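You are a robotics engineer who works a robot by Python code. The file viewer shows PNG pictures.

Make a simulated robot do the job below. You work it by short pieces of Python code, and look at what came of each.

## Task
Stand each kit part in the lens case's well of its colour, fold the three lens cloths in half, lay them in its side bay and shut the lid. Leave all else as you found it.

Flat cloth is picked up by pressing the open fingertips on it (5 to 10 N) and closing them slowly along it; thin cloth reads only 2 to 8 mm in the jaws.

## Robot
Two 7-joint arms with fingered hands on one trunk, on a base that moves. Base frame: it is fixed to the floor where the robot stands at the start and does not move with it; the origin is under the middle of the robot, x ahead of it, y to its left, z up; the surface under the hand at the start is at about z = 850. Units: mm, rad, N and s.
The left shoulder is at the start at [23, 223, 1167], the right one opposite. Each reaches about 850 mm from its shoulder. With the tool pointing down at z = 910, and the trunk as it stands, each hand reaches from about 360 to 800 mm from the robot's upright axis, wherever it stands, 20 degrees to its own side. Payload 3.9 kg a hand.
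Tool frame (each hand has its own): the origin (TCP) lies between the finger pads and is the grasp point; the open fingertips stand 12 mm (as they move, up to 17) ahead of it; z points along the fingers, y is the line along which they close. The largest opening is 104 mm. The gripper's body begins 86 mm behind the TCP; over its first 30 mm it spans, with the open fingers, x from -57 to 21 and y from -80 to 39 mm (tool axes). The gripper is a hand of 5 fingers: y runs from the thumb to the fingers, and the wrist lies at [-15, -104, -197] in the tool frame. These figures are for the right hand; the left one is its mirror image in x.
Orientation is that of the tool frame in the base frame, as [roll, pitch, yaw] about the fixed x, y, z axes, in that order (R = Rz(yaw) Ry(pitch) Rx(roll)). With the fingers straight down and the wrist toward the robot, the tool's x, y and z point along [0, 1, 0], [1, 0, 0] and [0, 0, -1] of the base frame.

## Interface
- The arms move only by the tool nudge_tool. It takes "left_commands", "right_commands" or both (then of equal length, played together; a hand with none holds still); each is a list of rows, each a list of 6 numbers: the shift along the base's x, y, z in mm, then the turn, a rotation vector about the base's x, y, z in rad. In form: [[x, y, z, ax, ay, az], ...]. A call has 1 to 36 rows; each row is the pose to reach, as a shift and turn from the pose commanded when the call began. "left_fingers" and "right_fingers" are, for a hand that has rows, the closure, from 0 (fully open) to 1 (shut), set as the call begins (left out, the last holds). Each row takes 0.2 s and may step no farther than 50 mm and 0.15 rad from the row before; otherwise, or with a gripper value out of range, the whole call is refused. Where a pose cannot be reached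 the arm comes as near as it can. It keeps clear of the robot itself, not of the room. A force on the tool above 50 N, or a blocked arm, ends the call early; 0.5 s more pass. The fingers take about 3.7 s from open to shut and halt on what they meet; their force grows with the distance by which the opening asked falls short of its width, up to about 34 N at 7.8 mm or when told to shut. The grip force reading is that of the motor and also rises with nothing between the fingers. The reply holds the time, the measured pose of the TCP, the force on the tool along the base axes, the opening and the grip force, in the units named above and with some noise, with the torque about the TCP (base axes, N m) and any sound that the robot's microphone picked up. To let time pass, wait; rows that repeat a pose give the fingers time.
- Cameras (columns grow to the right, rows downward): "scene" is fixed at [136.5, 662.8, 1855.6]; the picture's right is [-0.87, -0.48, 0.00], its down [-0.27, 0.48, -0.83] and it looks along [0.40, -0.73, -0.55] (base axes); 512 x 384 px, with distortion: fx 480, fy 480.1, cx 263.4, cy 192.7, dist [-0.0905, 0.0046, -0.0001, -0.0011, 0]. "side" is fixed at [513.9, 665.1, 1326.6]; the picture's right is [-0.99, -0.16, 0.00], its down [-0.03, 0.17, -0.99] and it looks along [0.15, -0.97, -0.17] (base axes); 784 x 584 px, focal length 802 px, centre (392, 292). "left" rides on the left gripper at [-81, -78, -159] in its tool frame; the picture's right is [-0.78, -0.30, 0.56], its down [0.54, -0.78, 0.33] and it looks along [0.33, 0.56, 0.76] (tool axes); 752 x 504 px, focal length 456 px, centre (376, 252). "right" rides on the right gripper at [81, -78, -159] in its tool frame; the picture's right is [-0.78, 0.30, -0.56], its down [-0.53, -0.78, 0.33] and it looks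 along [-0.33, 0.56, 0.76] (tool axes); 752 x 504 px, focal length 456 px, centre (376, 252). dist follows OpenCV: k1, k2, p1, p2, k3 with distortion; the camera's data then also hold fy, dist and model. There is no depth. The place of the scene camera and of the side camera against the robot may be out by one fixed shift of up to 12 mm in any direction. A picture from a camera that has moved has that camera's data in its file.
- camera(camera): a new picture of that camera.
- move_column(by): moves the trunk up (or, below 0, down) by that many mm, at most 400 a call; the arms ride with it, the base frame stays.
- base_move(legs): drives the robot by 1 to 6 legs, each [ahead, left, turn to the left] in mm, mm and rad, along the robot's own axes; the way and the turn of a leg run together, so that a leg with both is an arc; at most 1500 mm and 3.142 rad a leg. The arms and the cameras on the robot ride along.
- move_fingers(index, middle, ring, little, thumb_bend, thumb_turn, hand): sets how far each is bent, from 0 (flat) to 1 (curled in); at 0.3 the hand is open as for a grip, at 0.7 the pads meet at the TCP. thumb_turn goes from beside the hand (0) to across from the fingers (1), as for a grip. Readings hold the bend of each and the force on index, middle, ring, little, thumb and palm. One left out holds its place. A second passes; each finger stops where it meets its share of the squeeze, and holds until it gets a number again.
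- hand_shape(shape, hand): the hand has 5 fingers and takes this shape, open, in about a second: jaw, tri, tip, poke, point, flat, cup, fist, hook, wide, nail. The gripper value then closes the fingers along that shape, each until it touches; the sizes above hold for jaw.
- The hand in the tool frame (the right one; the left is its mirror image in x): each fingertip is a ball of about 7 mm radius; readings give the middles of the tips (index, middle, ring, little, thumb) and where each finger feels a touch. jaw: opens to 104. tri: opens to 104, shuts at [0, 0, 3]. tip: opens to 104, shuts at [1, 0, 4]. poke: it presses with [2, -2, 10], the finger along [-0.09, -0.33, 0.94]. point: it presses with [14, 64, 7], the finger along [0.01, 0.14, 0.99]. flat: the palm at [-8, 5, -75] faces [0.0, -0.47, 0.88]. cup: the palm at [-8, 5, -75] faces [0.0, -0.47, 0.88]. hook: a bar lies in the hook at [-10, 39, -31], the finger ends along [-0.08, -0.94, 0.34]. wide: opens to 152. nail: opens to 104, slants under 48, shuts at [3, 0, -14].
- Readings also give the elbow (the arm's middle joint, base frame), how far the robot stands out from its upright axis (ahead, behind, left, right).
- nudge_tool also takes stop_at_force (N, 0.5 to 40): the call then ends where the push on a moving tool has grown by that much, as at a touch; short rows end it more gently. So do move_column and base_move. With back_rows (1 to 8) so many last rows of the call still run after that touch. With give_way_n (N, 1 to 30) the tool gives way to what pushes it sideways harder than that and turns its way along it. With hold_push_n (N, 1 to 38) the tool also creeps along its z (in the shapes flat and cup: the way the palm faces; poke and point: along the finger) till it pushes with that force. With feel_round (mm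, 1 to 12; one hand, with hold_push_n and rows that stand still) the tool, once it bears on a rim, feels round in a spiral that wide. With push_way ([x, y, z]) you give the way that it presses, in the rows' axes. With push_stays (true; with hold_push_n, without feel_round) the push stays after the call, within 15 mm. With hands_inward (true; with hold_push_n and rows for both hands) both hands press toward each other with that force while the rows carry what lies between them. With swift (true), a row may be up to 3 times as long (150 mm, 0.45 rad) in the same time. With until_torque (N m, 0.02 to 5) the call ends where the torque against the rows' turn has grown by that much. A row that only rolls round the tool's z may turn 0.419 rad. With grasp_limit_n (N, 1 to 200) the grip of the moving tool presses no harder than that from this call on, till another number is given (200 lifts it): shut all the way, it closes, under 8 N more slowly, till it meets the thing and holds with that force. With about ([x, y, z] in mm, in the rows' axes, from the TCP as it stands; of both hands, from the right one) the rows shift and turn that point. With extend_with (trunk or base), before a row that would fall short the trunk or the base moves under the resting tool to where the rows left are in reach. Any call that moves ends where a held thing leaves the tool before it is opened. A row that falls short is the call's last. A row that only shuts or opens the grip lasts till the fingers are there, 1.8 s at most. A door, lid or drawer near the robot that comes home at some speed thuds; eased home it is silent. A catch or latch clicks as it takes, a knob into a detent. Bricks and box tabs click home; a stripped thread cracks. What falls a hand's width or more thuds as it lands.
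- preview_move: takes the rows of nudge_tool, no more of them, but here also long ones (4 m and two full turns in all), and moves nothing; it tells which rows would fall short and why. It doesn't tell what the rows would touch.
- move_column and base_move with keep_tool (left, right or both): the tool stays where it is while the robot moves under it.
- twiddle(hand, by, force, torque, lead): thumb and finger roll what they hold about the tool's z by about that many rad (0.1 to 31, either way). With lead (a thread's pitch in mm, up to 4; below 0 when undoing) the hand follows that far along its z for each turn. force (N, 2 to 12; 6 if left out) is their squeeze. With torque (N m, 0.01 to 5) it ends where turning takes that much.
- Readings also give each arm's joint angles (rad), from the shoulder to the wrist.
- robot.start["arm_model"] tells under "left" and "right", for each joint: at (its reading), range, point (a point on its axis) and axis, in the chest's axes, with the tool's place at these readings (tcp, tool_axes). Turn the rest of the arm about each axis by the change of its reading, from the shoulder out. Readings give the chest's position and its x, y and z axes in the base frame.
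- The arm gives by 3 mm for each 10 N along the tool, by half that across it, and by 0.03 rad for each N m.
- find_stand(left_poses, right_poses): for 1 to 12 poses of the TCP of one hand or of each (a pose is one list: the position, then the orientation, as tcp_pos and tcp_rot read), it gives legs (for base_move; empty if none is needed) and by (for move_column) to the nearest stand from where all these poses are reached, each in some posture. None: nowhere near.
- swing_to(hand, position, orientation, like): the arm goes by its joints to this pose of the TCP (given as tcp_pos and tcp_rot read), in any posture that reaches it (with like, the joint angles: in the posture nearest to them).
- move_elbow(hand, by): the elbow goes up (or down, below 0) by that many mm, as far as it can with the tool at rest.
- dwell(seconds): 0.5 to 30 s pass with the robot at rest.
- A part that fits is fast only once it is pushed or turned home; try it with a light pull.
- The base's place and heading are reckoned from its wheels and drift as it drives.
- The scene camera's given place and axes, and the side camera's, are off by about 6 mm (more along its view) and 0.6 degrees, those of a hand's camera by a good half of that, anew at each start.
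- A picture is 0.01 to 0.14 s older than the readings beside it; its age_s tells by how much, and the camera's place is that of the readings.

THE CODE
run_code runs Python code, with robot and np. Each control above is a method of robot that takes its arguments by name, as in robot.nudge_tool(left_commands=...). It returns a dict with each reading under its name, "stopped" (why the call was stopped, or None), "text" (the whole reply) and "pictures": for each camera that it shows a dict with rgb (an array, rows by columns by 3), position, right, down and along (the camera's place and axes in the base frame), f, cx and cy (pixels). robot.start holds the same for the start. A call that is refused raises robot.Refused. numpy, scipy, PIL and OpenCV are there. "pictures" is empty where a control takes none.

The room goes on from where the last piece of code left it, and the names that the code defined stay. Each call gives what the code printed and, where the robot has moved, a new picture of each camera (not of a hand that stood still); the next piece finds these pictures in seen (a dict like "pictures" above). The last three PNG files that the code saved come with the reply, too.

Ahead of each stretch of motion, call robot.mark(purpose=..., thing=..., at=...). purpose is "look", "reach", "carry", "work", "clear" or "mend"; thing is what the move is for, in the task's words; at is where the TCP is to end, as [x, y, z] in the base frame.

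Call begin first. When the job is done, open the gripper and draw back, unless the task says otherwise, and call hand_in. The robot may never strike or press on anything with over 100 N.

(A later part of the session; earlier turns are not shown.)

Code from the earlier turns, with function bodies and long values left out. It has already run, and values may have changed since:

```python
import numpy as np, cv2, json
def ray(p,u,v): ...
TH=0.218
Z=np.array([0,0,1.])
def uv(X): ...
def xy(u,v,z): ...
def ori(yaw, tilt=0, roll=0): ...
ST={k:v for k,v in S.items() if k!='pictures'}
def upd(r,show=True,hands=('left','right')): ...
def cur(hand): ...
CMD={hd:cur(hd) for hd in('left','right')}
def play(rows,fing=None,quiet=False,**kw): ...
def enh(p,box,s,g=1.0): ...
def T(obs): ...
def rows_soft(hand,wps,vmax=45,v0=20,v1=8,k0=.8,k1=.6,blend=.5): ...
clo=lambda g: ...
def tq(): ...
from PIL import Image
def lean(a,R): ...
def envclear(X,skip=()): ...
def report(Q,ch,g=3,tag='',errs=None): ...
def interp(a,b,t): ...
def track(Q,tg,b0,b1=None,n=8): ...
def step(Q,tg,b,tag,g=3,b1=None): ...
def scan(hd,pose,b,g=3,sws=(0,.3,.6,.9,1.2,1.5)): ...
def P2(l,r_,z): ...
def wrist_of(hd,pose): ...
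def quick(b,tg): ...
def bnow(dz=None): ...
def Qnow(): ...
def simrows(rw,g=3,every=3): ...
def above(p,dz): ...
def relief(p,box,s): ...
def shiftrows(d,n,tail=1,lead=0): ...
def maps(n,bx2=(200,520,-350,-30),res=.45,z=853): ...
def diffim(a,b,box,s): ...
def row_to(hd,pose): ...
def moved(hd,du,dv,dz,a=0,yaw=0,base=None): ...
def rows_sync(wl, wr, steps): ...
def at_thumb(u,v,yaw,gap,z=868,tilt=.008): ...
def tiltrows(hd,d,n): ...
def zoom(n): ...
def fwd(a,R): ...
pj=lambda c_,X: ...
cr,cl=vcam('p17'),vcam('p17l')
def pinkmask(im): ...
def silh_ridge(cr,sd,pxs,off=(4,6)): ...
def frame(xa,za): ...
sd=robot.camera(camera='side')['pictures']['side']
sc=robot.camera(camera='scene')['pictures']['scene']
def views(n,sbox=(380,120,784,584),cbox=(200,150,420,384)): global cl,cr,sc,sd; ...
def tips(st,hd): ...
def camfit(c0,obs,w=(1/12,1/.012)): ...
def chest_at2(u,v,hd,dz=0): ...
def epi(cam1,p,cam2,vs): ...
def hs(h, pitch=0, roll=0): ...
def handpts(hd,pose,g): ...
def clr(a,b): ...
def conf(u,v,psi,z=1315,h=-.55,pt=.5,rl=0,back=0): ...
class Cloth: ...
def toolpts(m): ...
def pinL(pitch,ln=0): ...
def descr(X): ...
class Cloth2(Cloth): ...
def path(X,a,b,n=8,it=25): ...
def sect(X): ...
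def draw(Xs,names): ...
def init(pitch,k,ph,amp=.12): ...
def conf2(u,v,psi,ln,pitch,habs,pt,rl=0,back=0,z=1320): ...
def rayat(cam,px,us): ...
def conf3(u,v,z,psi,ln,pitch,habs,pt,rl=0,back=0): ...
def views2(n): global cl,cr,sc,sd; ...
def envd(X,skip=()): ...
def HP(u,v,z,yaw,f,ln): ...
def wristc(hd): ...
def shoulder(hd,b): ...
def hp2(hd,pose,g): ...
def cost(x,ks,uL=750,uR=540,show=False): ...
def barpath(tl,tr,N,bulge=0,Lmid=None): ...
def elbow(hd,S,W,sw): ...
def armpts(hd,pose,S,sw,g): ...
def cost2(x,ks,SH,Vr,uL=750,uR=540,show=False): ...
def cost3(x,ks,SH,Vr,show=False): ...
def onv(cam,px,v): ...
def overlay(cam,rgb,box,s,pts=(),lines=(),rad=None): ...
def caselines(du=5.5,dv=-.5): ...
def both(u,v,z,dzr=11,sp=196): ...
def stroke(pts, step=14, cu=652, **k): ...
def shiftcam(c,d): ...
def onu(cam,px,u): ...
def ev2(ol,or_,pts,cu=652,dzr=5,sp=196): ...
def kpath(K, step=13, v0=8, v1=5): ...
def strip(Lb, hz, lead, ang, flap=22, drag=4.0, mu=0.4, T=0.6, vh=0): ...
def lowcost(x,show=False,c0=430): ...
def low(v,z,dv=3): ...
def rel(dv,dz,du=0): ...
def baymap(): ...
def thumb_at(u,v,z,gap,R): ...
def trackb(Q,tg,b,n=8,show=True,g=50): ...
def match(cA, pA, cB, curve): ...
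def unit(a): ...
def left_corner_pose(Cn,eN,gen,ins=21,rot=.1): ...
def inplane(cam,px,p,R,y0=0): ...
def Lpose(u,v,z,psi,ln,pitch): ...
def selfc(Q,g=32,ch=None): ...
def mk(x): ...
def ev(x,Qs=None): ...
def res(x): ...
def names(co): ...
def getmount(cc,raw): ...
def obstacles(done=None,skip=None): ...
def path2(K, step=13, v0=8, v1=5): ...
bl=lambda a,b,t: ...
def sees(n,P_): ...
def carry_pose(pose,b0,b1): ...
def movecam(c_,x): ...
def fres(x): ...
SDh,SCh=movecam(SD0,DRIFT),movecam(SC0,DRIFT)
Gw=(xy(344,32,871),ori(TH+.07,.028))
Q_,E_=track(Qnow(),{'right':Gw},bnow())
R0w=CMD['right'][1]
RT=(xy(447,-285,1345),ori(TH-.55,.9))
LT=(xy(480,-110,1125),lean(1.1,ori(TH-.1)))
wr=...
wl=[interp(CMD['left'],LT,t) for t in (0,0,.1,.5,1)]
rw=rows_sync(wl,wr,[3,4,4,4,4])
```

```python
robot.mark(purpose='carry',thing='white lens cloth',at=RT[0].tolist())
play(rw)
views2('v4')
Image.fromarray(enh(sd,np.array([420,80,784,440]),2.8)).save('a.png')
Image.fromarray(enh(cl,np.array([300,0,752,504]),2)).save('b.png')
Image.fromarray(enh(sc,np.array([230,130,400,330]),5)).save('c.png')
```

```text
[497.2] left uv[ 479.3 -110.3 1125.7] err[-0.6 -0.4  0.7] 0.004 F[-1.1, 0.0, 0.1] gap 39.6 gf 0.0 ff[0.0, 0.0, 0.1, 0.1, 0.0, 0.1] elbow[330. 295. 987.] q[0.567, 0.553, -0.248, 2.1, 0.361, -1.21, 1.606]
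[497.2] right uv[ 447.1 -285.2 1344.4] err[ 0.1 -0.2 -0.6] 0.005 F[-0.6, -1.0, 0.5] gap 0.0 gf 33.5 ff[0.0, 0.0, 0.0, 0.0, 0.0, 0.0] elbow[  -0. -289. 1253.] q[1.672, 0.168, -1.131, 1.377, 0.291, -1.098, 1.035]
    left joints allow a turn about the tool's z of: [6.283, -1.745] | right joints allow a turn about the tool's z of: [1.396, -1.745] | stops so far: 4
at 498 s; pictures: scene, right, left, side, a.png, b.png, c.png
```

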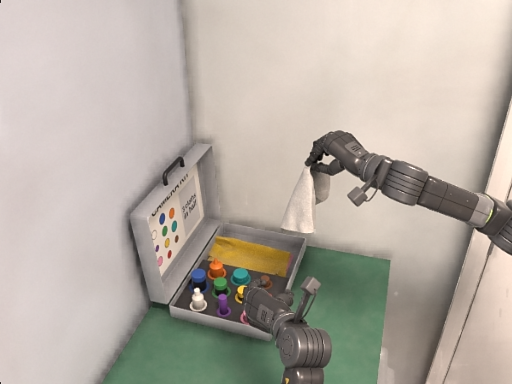

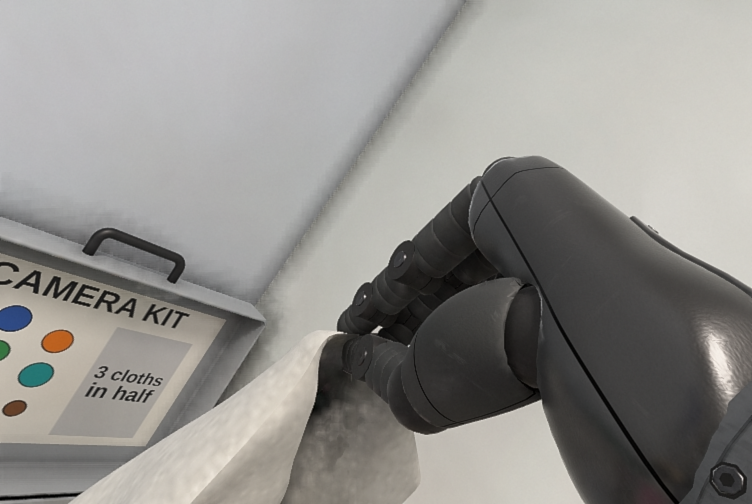

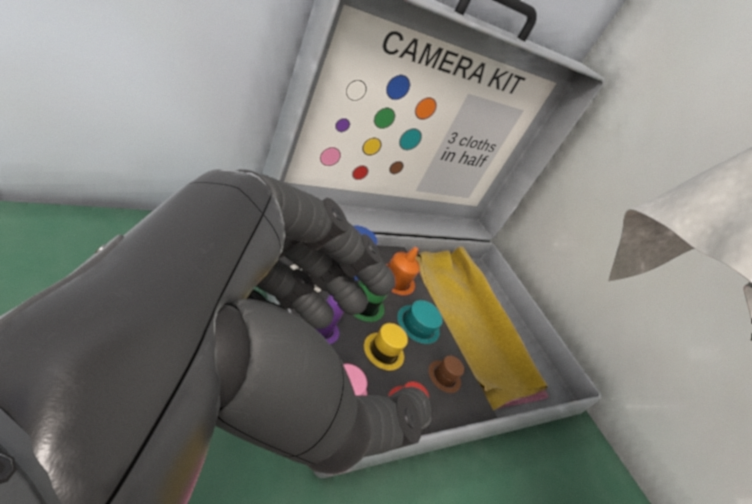

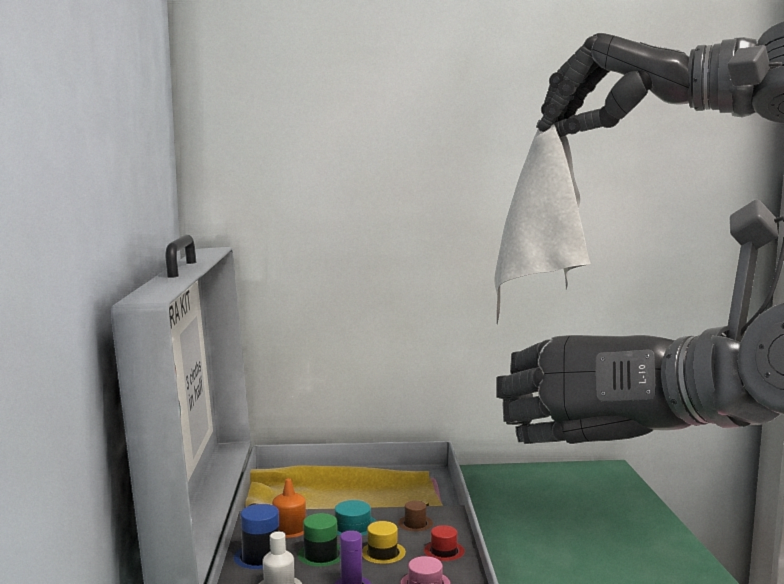

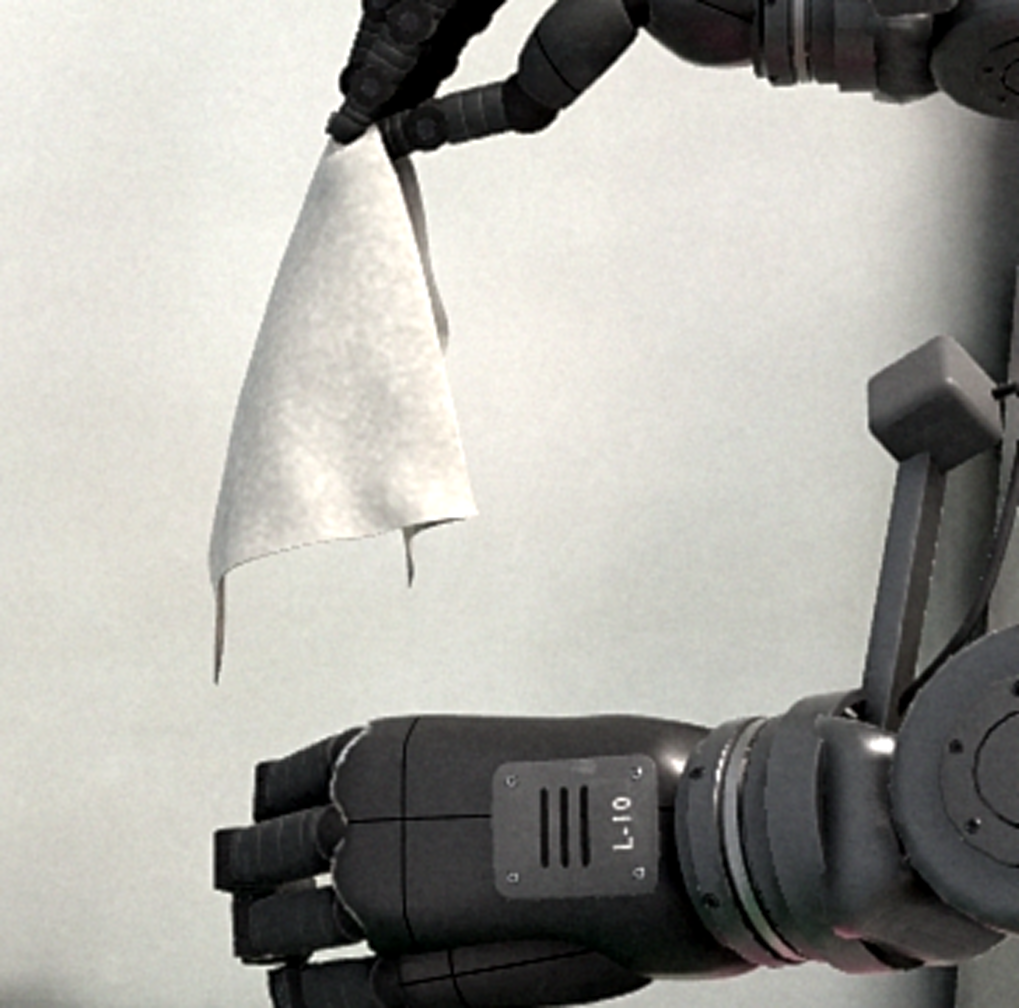

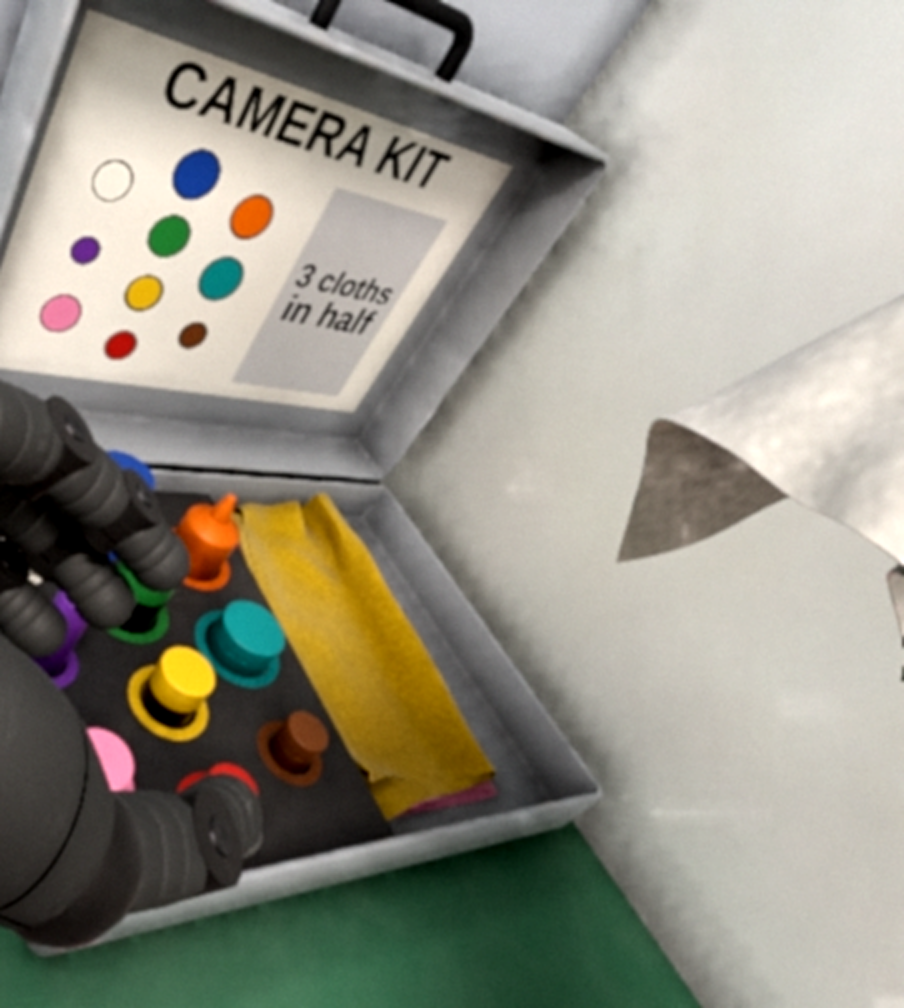

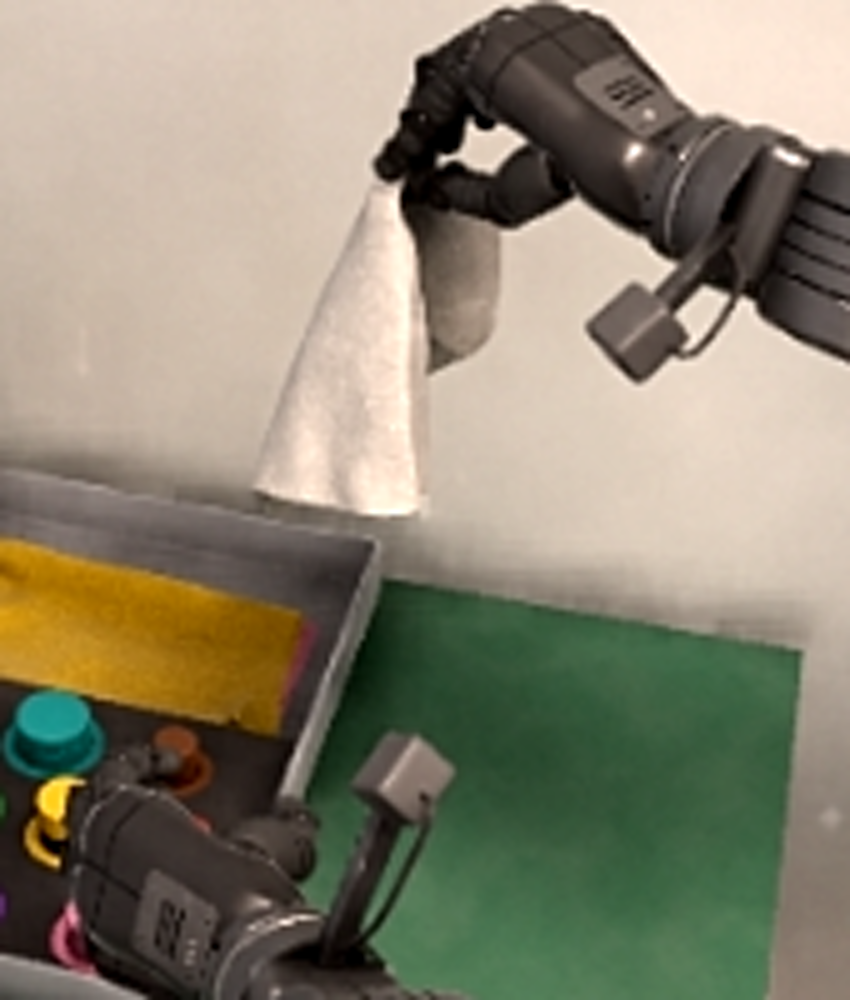

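```python
views2('v5')
Image.fromarray(enh(sd,np.array([470,240,610,340]),7)).save('a.png')
Image.fromarray(enh(cl,np.array([580,150,752,340]),5)).save('b.png')
print(T([(SDh,497.3,323.7),(cl,609,280.5)]))
se=[(497.3,323.7),(498.5,310),(499.5,295),(499.7,286),(499,270)]
for px in [(616,255),(622,230),(627,211),(635,278),(660,266),(693,247)]: print(px,match(cl,px,SDh,se))
```

```text
(array([ 494.4, -279.5, 1139. ]), [0.4, 0.4])
(616, 255) (array([ 496.9, -264.1, 1158.6]), np.float64(0.1))
(622, 230) (array([ 499.2, -250. , 1175.7]), np.float64(0.0))
(627, 211) (array([ 501. , -241.6, 1187.2]), np.float64(0.1))
(635, 278) (array([ 490.4, -296.1, 1145. ]), np.float64(0.0))
(660, 266) (array([ 488.1, -302.9, 1158.8]), np.float64(0.0))
(693, 247) (array([ 486.3, -310.7, 1177.6]), np.float64(0.0))
at 498 s; pictures: a.png, b.png
```

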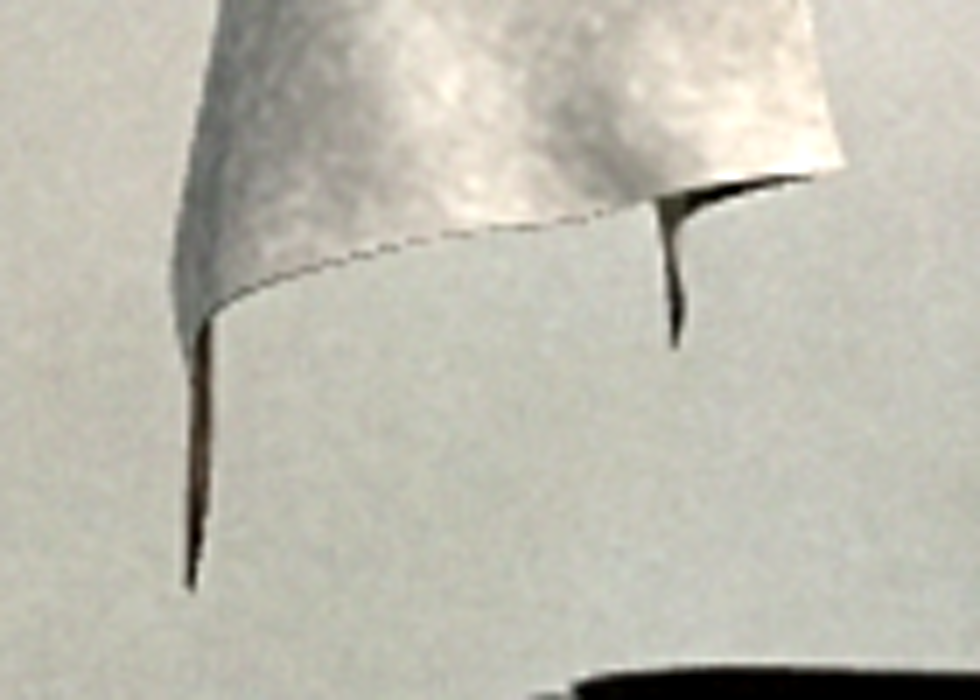

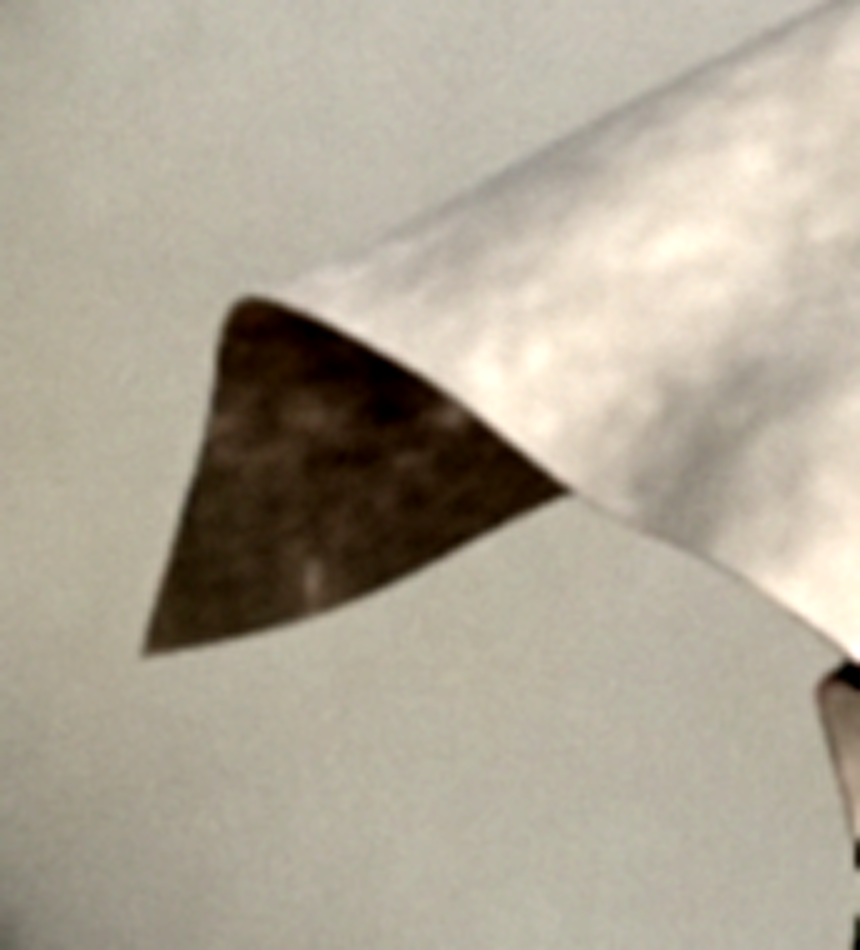

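```python
Cn=xy(494.4,-279.5,1139)
PG=left_corner_pose(Cn,xy(4.8,29.5,36.7),xy(-.04,-.04,1),ins=22,rot=0)
print(uv(PG[0]),[uv(PG[1][:,i]).round(2) for i in range(3)])
pre=(PG[0]-PG[1][:,2]*60-Z*6,PG[1])
rw={'left':rows_soft('left',[pre,PG],vmax=30,v0=15,v1=5)};print(len(rw['left']));simrows(rw,36,4)
print(uv(handpts('left',PG,36)[[0,1,2,3,16,17,18,19,20],:3]).round())
```

```text
[ 493.865 -278.645 1161.181] [array([ 0.05,  0.09, -0.99]), array([ 0.98, -0.2 ,  0.03]), array([-0.19, -0.98, -0.1 ])]
9
row1 self 114 (36,36)
      l [ 0.59  0.52 -0.25  2.04  0.38 -1.14  1.6 ] sw0.57 el [331. 284. 985.] hand 209left#12 arm 70table#4 err 0
      r [ 1.67  0.17 -1.13  1.38  0.29 -1.1   1.03] sw1.26 el [   2. -288. 1253.] hand 268rwall#12 arm 137cab#4 err 0
row5 self 116 (36,36)
      l [ 0.72  0.35 -0.29  1.69  0.5  -0.76  1.53] sw0.45 el [326. 215. 991.] hand 205purple#13 arm 65table#4 err 0
      r [ 1.67  0.17 -1.13  1.38  0.29 -1.1   1.03] sw1.26 el [   2. -288. 1253.] hand 268rwall#12 arm 137cab#4 err 0
row9 self 103 (36,36)
      l [ 0.81  0.22 -0.34  1.51  0.44 -0.68  1.52] sw0.39 el [ 317.  167. 1003.] hand 204purple#14 arm 77table#4 err 0
      r [ 1.67  0.17 -1.13  1.38  0.29 -1.1   1.03] sw1.26 el [   2. -288. 1253.] hand 268rwall#12 arm 137cab#4 err 0
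every row is in reach
left fingertips at the last pose, as now bent (base frame): [[570.0, -169.0, 1168.0], [571.0, -167.0, 1151.0], [571.0, -162.0, 1134.0], [574.0, -148.0, 1122.0], [513.0, -168.0, 1160.0]]
[[ 518. -288. 1168.]
 [ 532. -271. 1170.]
 [ 541. -247. 1173.]
 [ 538. -215. 1175.]
 [ 468. -276. 1160.]
 [ 466. -253. 1162.]
 [ 465. -227. 1163.]
 [ 469. -200. 1161.]
 [ 479. -173. 1160.]]
at 498 s; pictures: scene, side
```

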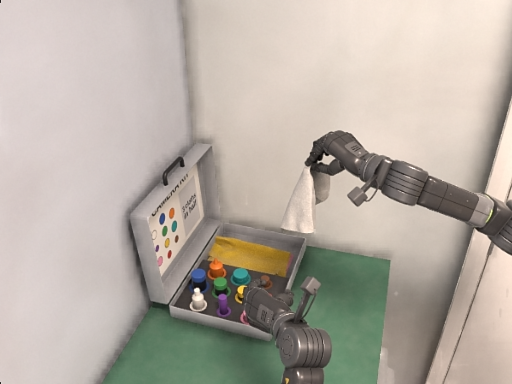

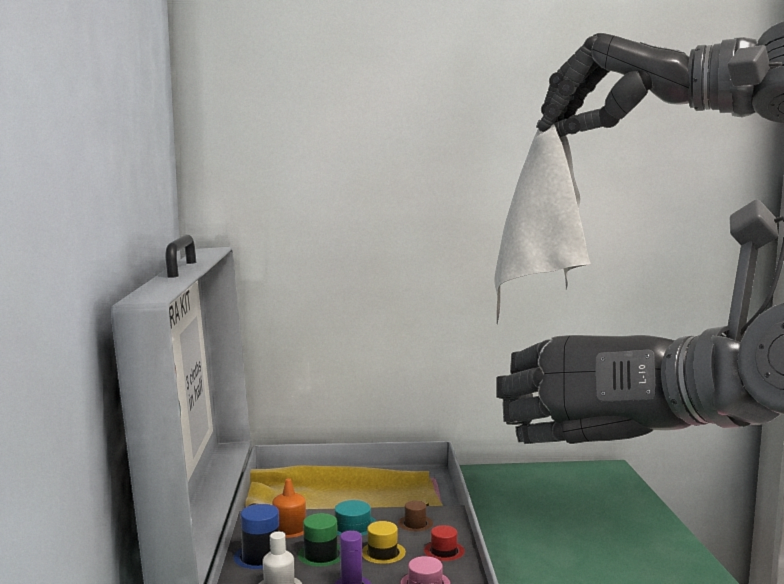

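```python
robot.mark(purpose='reach',thing='white lens cloth (corner)',at=PG[0].tolist())
play(rw,{'left':clo(34)})
views2('v6')
Image.fromarray(overlay(cl,cl['rgb'],np.array([280,180,560,460]),3.5,pts=list(tips(ST,'left'))+[cur('left')[0]+cur('left')[1][:,2]*3])).save('b.png')
Image.fromarray(enh(sd,np.array([440,230,640,390]),5)).save('a.png')
```

```text
[500.8] left uv[ 494.  -278.5 1161. ] err[ 0.1  0.1 -0.2] 0.002 F[-0.6, -0.5, -0.5] gap 34.5 gf 0.0 ff[0.1, 0.1, 0.1, 0.0, 0.1, 0.0] elbow[ 316.  168. 1004.] q[0.805, 0.223, -0.34, 1.52, 0.44, -0.684, 1.522]
    left joints allow a turn about the tool's z of: [1.92, -2.269] | stops so far: 4
at 501 s; pictures: scene, left, side, b.png, a.png
```

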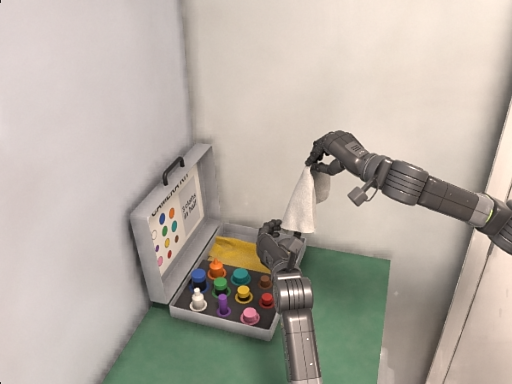

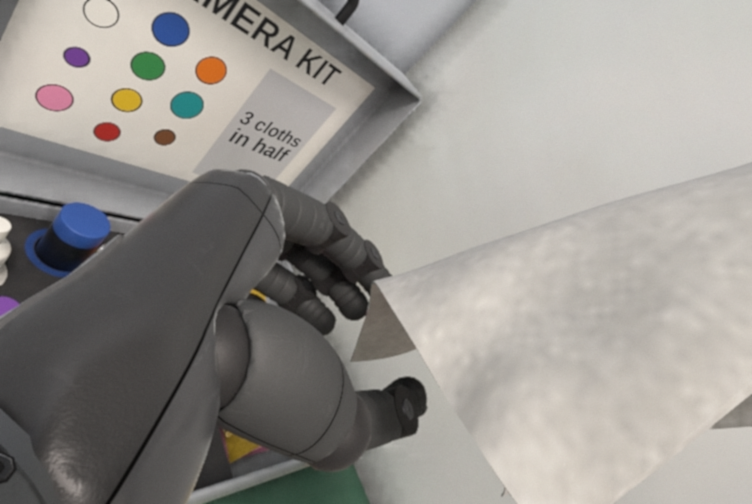

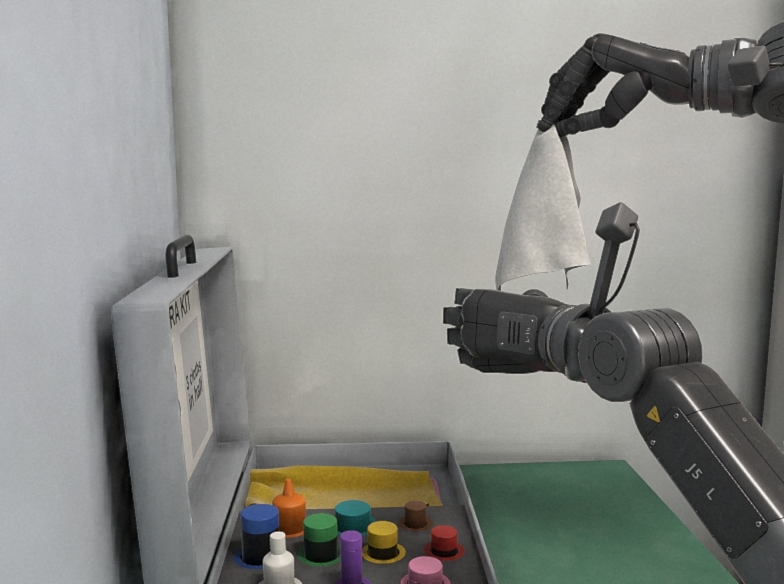

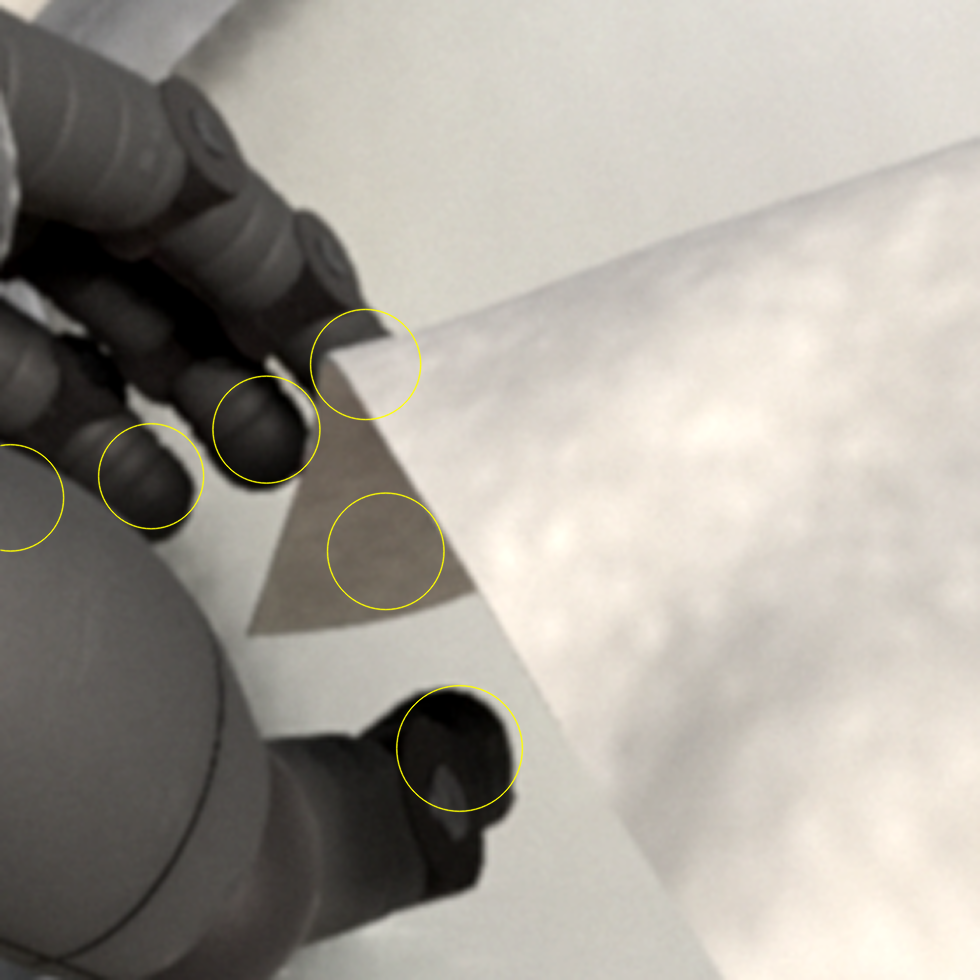

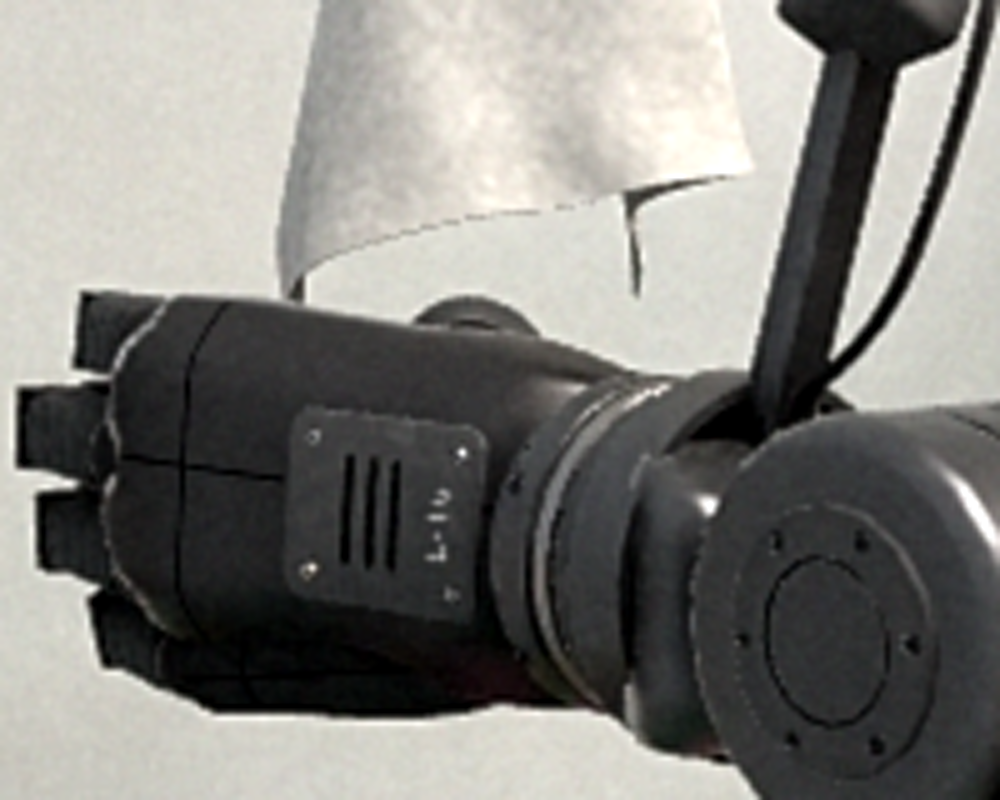

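```python
n_=PG[1][:,1]
def inpl(px):
    o,d=ray(cl,*px);t=((Cn-o)@n_)/(d@n_);return (PG[1].T@(o+d*t-cur('left')[0])).round(1)
print([inpl(p_) for p_ in [(351,361),(362,322),(373,281),(385,358),(416,350)]])
robot.mark(purpose='reach',thing='white lens cloth (corner)',at=PG[0].tolist())
play({'left':[np.r_[PG[1][:,2]*1.0,0,0,0]]*2},{'left':1.0})
views2('v7')
Image.fromarray(enh(cl,np.array([280,180,560,460]),3.5)).save('b.png');tq()
```

```text
[array([21.9, -0.1,  3.5]), array([ -2.9,  -0.1, -20.9]), array([-22.5,  -0.1, -40.4]), array([13.9, -0.1, 19.3]), array([ 2.4, -0.1, 29.5])]
[501.6] left uv[ 493.7 -279.  1161.4] err[-0.1  0.6  0.3] 0.002 F[-1.0, -0.2, -0.3] gap 18.9 gf 0.1 ff[0.0, 0.0, 0.1, 0.0, 0.0, 0.0] elbow[ 316.  167. 1004.] q[0.805, 0.222, -0.34, 1.518, 0.44, -0.686, 1.522]
    left joints allow a turn about the tool's z of: [1.92, -2.269] | stops so far: 4
left torque in tool [-0.15 -0.05 -0.01] F [ 0.2 -1.   0.2]
right torque in tool [ 0.08  0.14 -0.12] F [-1.2  0.1 -0.5]
at 504 s; pictures: scene, left, side, b.png
```

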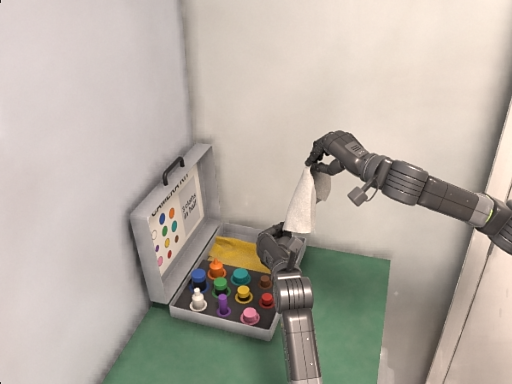

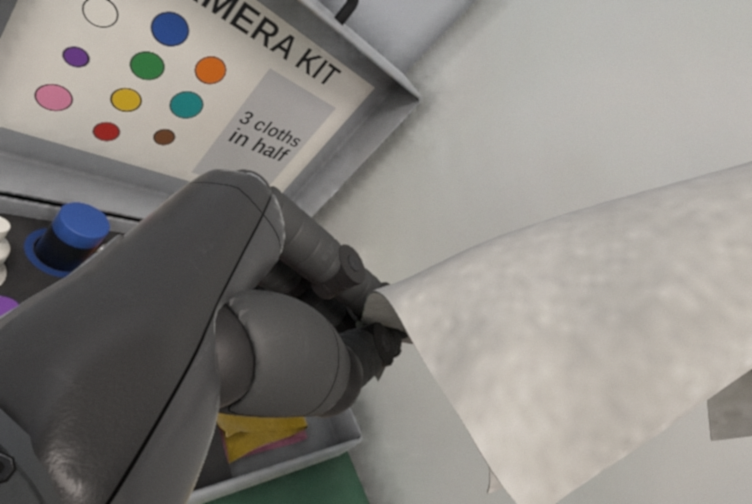

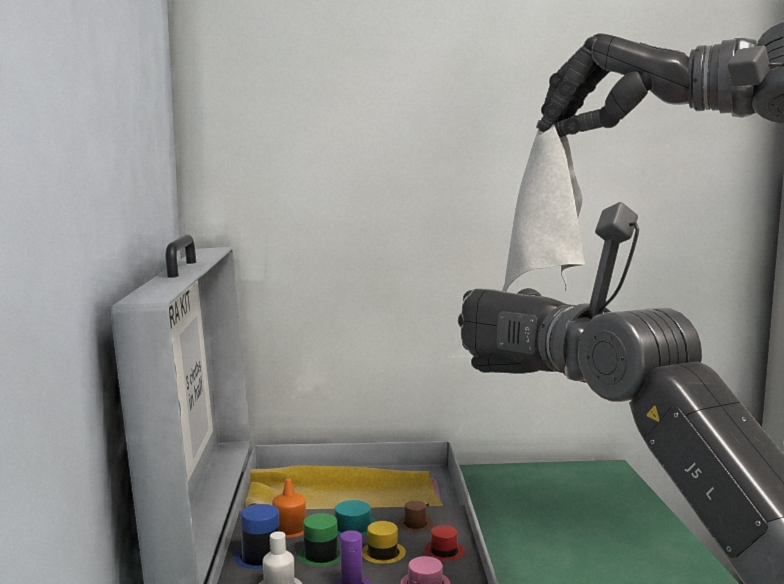

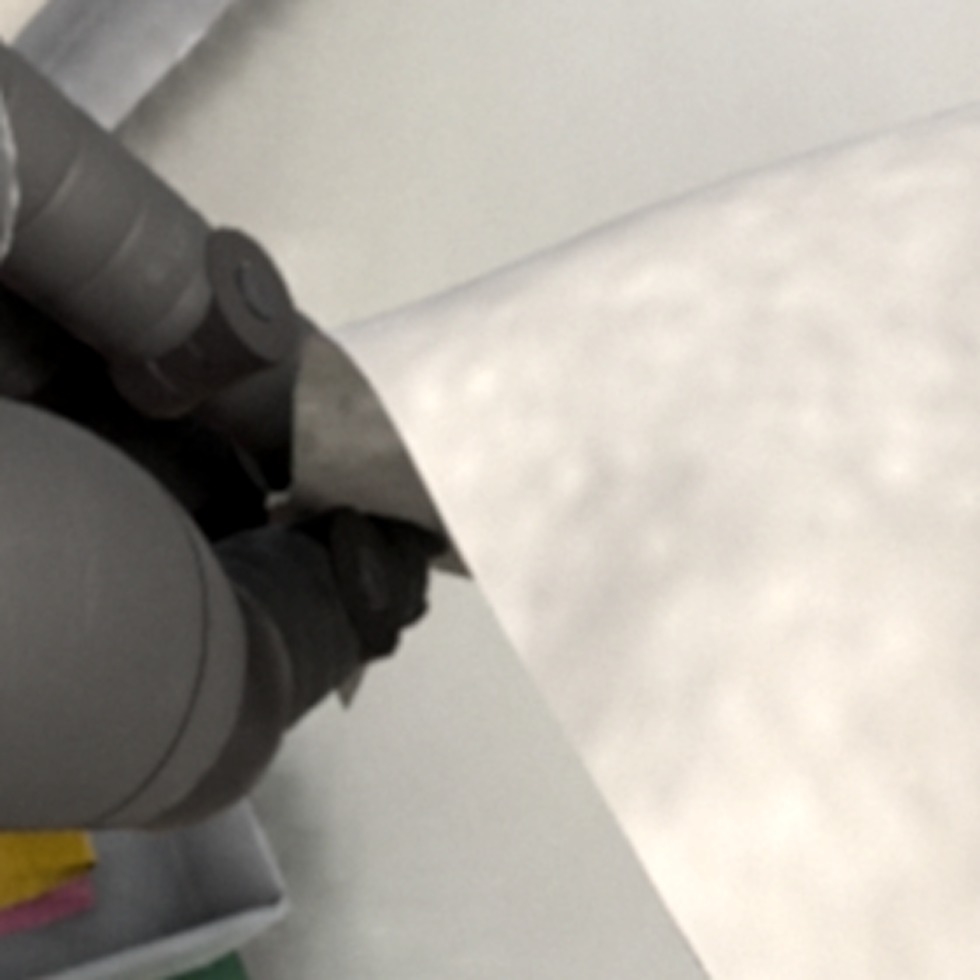

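```python
upd(robot.nudge_tool.__self__.preview_move(left_commands=[[0,0,0,0,0,0]]),False) if 0 else None
PL1=(xy(523,-210,1240),fwd(.35,ori(TH-1.4,.12)));PR1=(xy(354,-282,1255),ori(TH-.6,.65))
rw1=barpath(PL1,PR1,15,bulge=0);simrows(rw1,3,2)
```

```text
left max step 11.0 0.175
right max step 11.0 0.023
row1 self 103 (36,36)
      l [ 0.82  0.27 -0.38  1.5   0.5  -0.65  1.46] sw0.45 el [ 328.  176. 1010.] hand 207purple#15 arm 84table#4 err 0
      r [ 1.67  0.18 -1.13  1.4   0.29 -1.11  1.04] sw1.26 el [  -0. -290. 1251.] hand 272rwall#12 arm 135cab#4 err 0
row3 self 107 (36,36)
      l [ 0.9   0.4  -0.5   1.45  0.72 -0.58  1.23] sw0.63 el [ 360.  203. 1037.] hand 212purple#13 arm 111table#4 err 0
      r [ 1.66  0.2  -1.14  1.44  0.29 -1.16  1.05] sw1.26 el [  -5. -294. 1247.] hand 272rwall#12 arm 131cab#4 err 0
row5 self 107 (36,36)
      l [ 1.03  0.52 -0.63  1.38  1.03 -0.57  0.83] sw0.79 el [ 388.  223. 1076.] hand 206lidtop#15 arm 150table#4 err 0
      r [ 1.64  0.22 -1.14  1.5   0.31 -1.22  1.05] sw1.26 el [ -11. -300. 1243.] hand 273rwall#12 arm 125cab#4 err 0
row7 self 102 (36,36)
      l [ 1.16  0.57 -0.69  1.31  1.23 -0.71  0.43] sw0.85 el [ 403.  224. 1114.] hand 195lidtop#15 arm 188table#4 err 0
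      r [ 1.63  0.25 -1.14  1.57  0.34 -1.29  1.06] sw1.26 el [ -19. -306. 1238.] hand 273rwall#12 arm 119cab#4 err 0
row9 self 91 (36,36)
      l [ 1.32  0.57 -0.77  1.25  1.26 -0.89  0.17] sw0.90 el [ 412.  215. 1155.] hand 206lidtop#15 arm 229table#4 err 0
      r [ 1.61  0.29 -1.13  1.63  0.37 -1.34  1.06] sw1.26 el [ -28. -313. 1232.] hand 274rwall#12 arm 112cab#4 err 0
row11 self 76 (36,36)
      l [ 1.47  0.54 -0.87  1.21  1.21 -1.07  0.01] sw0.96 el [ 414.  200. 1196.] hand 222lidtop#12 arm 270table#4 err 0
      r [ 1.59  0.32 -1.13  1.69  0.41 -1.37  1.06] sw1.25 el [ -38. -319. 1227.] hand 274rwall#12 arm 106cab#4 err 0
row13 self 62 (36,36)
      l [ 1.6   0.49 -0.96  1.19  1.15 -1.21 -0.09] sw1.04 el [ 409.  184. 1230.] hand 236lidtop#12 arm 304table#4 err 0
      r [ 1.58  0.35 -1.12  1.73  0.44 -1.39  1.06] sw1.25 el [ -46. -324. 1222.] hand 274rwall#12 arm 101cab#4 err 0
row15 self 52 (36,36)
      l [ 1.67  0.45 -1.02  1.17  1.11 -1.3  -0.14] sw1.10 el [ 403.  171. 1251.] hand 250lidtop#12 arm 316table#7 err 0
      r [ 1.57  0.37 -1.12  1.76  0.46 -1.4   1.05] sw1.25 el [ -52. -328. 1219.] hand 274rwall#12 arm 97cab#4 err 0
every row is in reach
left fingertips at the last pose, as now bent (base frame): [[553.0, -99.0, 1234.0], [567.0, -87.0, 1240.0], [580.0, -81.0, 1249.0], [589.0, -77.0, 1266.0], [557.0, -91.0, 1239.0]]
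right fingertips at the last pose, as now bent (base frame): [[411.0, -195.0, 1251.0], [403.0, -210.0, 1250.0], [397.0, -226.0, 1254.0], [386.0, -236.0, 1264.0], [400.0, -197.0, 1247.0]]
at 505 s; pictures: scene, side
```

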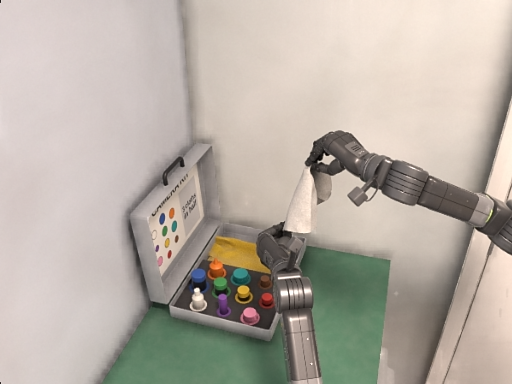

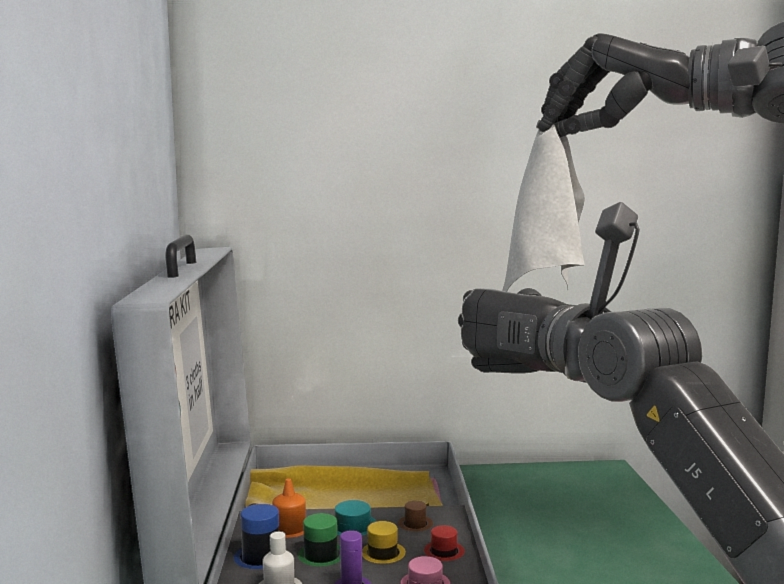

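```python
PL1=(xy(520,-212,1270),fwd(.4,ori(TH-1.4,.12)));PR1=(xy(352,-285,1280),ori(TH-.6,.68))
rw1=barpath(PL1,PR1,19,bulge=0)
pv=robot.preview_move(**{hd+'_commands':rw1[hd].tolist() for hd in rw1})['text'];print(pv[:60])
Q_,E_=track(Qnow(),{'left':PL1,'right':PR1},bnow());report(Q_,None,3,'',E_)
if 'every row is in reach' in pv:
    robot.mark(purpose='carry',thing='white lens cloth',at=PL1[0].tolist())
    play(rw1);views2('v8');tq()
```

```text
left max step 10.0 0.141
right max step 8.0 0.016
every row is in reach
left fingertips at the last pose, as n
 self 48 (36,36)
      l [ 1.67  0.4  -0.91  1.16  1.01 -1.38 -0.19] sw0.99 el [ 397.  157. 1254.] hand 263lidtop#12 arm 317table#7 err 0
      r [ 1.61  0.37 -1.11  1.75  0.47 -1.41  1.04] sw1.25 el [ -51. -327. 1232.] hand 275rwall#12 arm 98cab#4 err 0
[509.6] left uv[ 520.  -211.8 1270.6] err[-0.   0.2  0.6] 0.005 F[-0.5, 0.0, -0.4] gap 0.0 gf 34.2 ff[0.0, 0.0, 0.0, 0.0, 0.1, 0.0] elbow[ 396.  170. 1277.] q[1.751, 0.438, -1.079, 1.148, 1.136, -1.3, -0.147]
[509.6] right uv[ 352.  -285.9 1278.6] err[ 0.2 -0.9 -1.4] 0.005 F[0.0, -0.7, 0.4] gap 0.0 gf 34.4 ff[0.0, 0.0, 0.1, 0.0, 0.0, 0.0] elbow[ -56. -329. 1232.] q[1.602, 0.377, -1.108, 1.752, 0.473, -1.396, 1.044]
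    left joints allow a turn about the tool's z of: [0.698, -2.094] | right joints allow a turn about the tool's z of: [2.443, -2.618] | stops so far: 4
left torque in tool [-0.03  0.01 -0.06] F [-0.6 -0.2  0.2]
right torque in tool [ 0.07  0.09 -0.07] F [-0.6  0.5 -0.1]
at 510 s; pictures: scene, right, left, side
```

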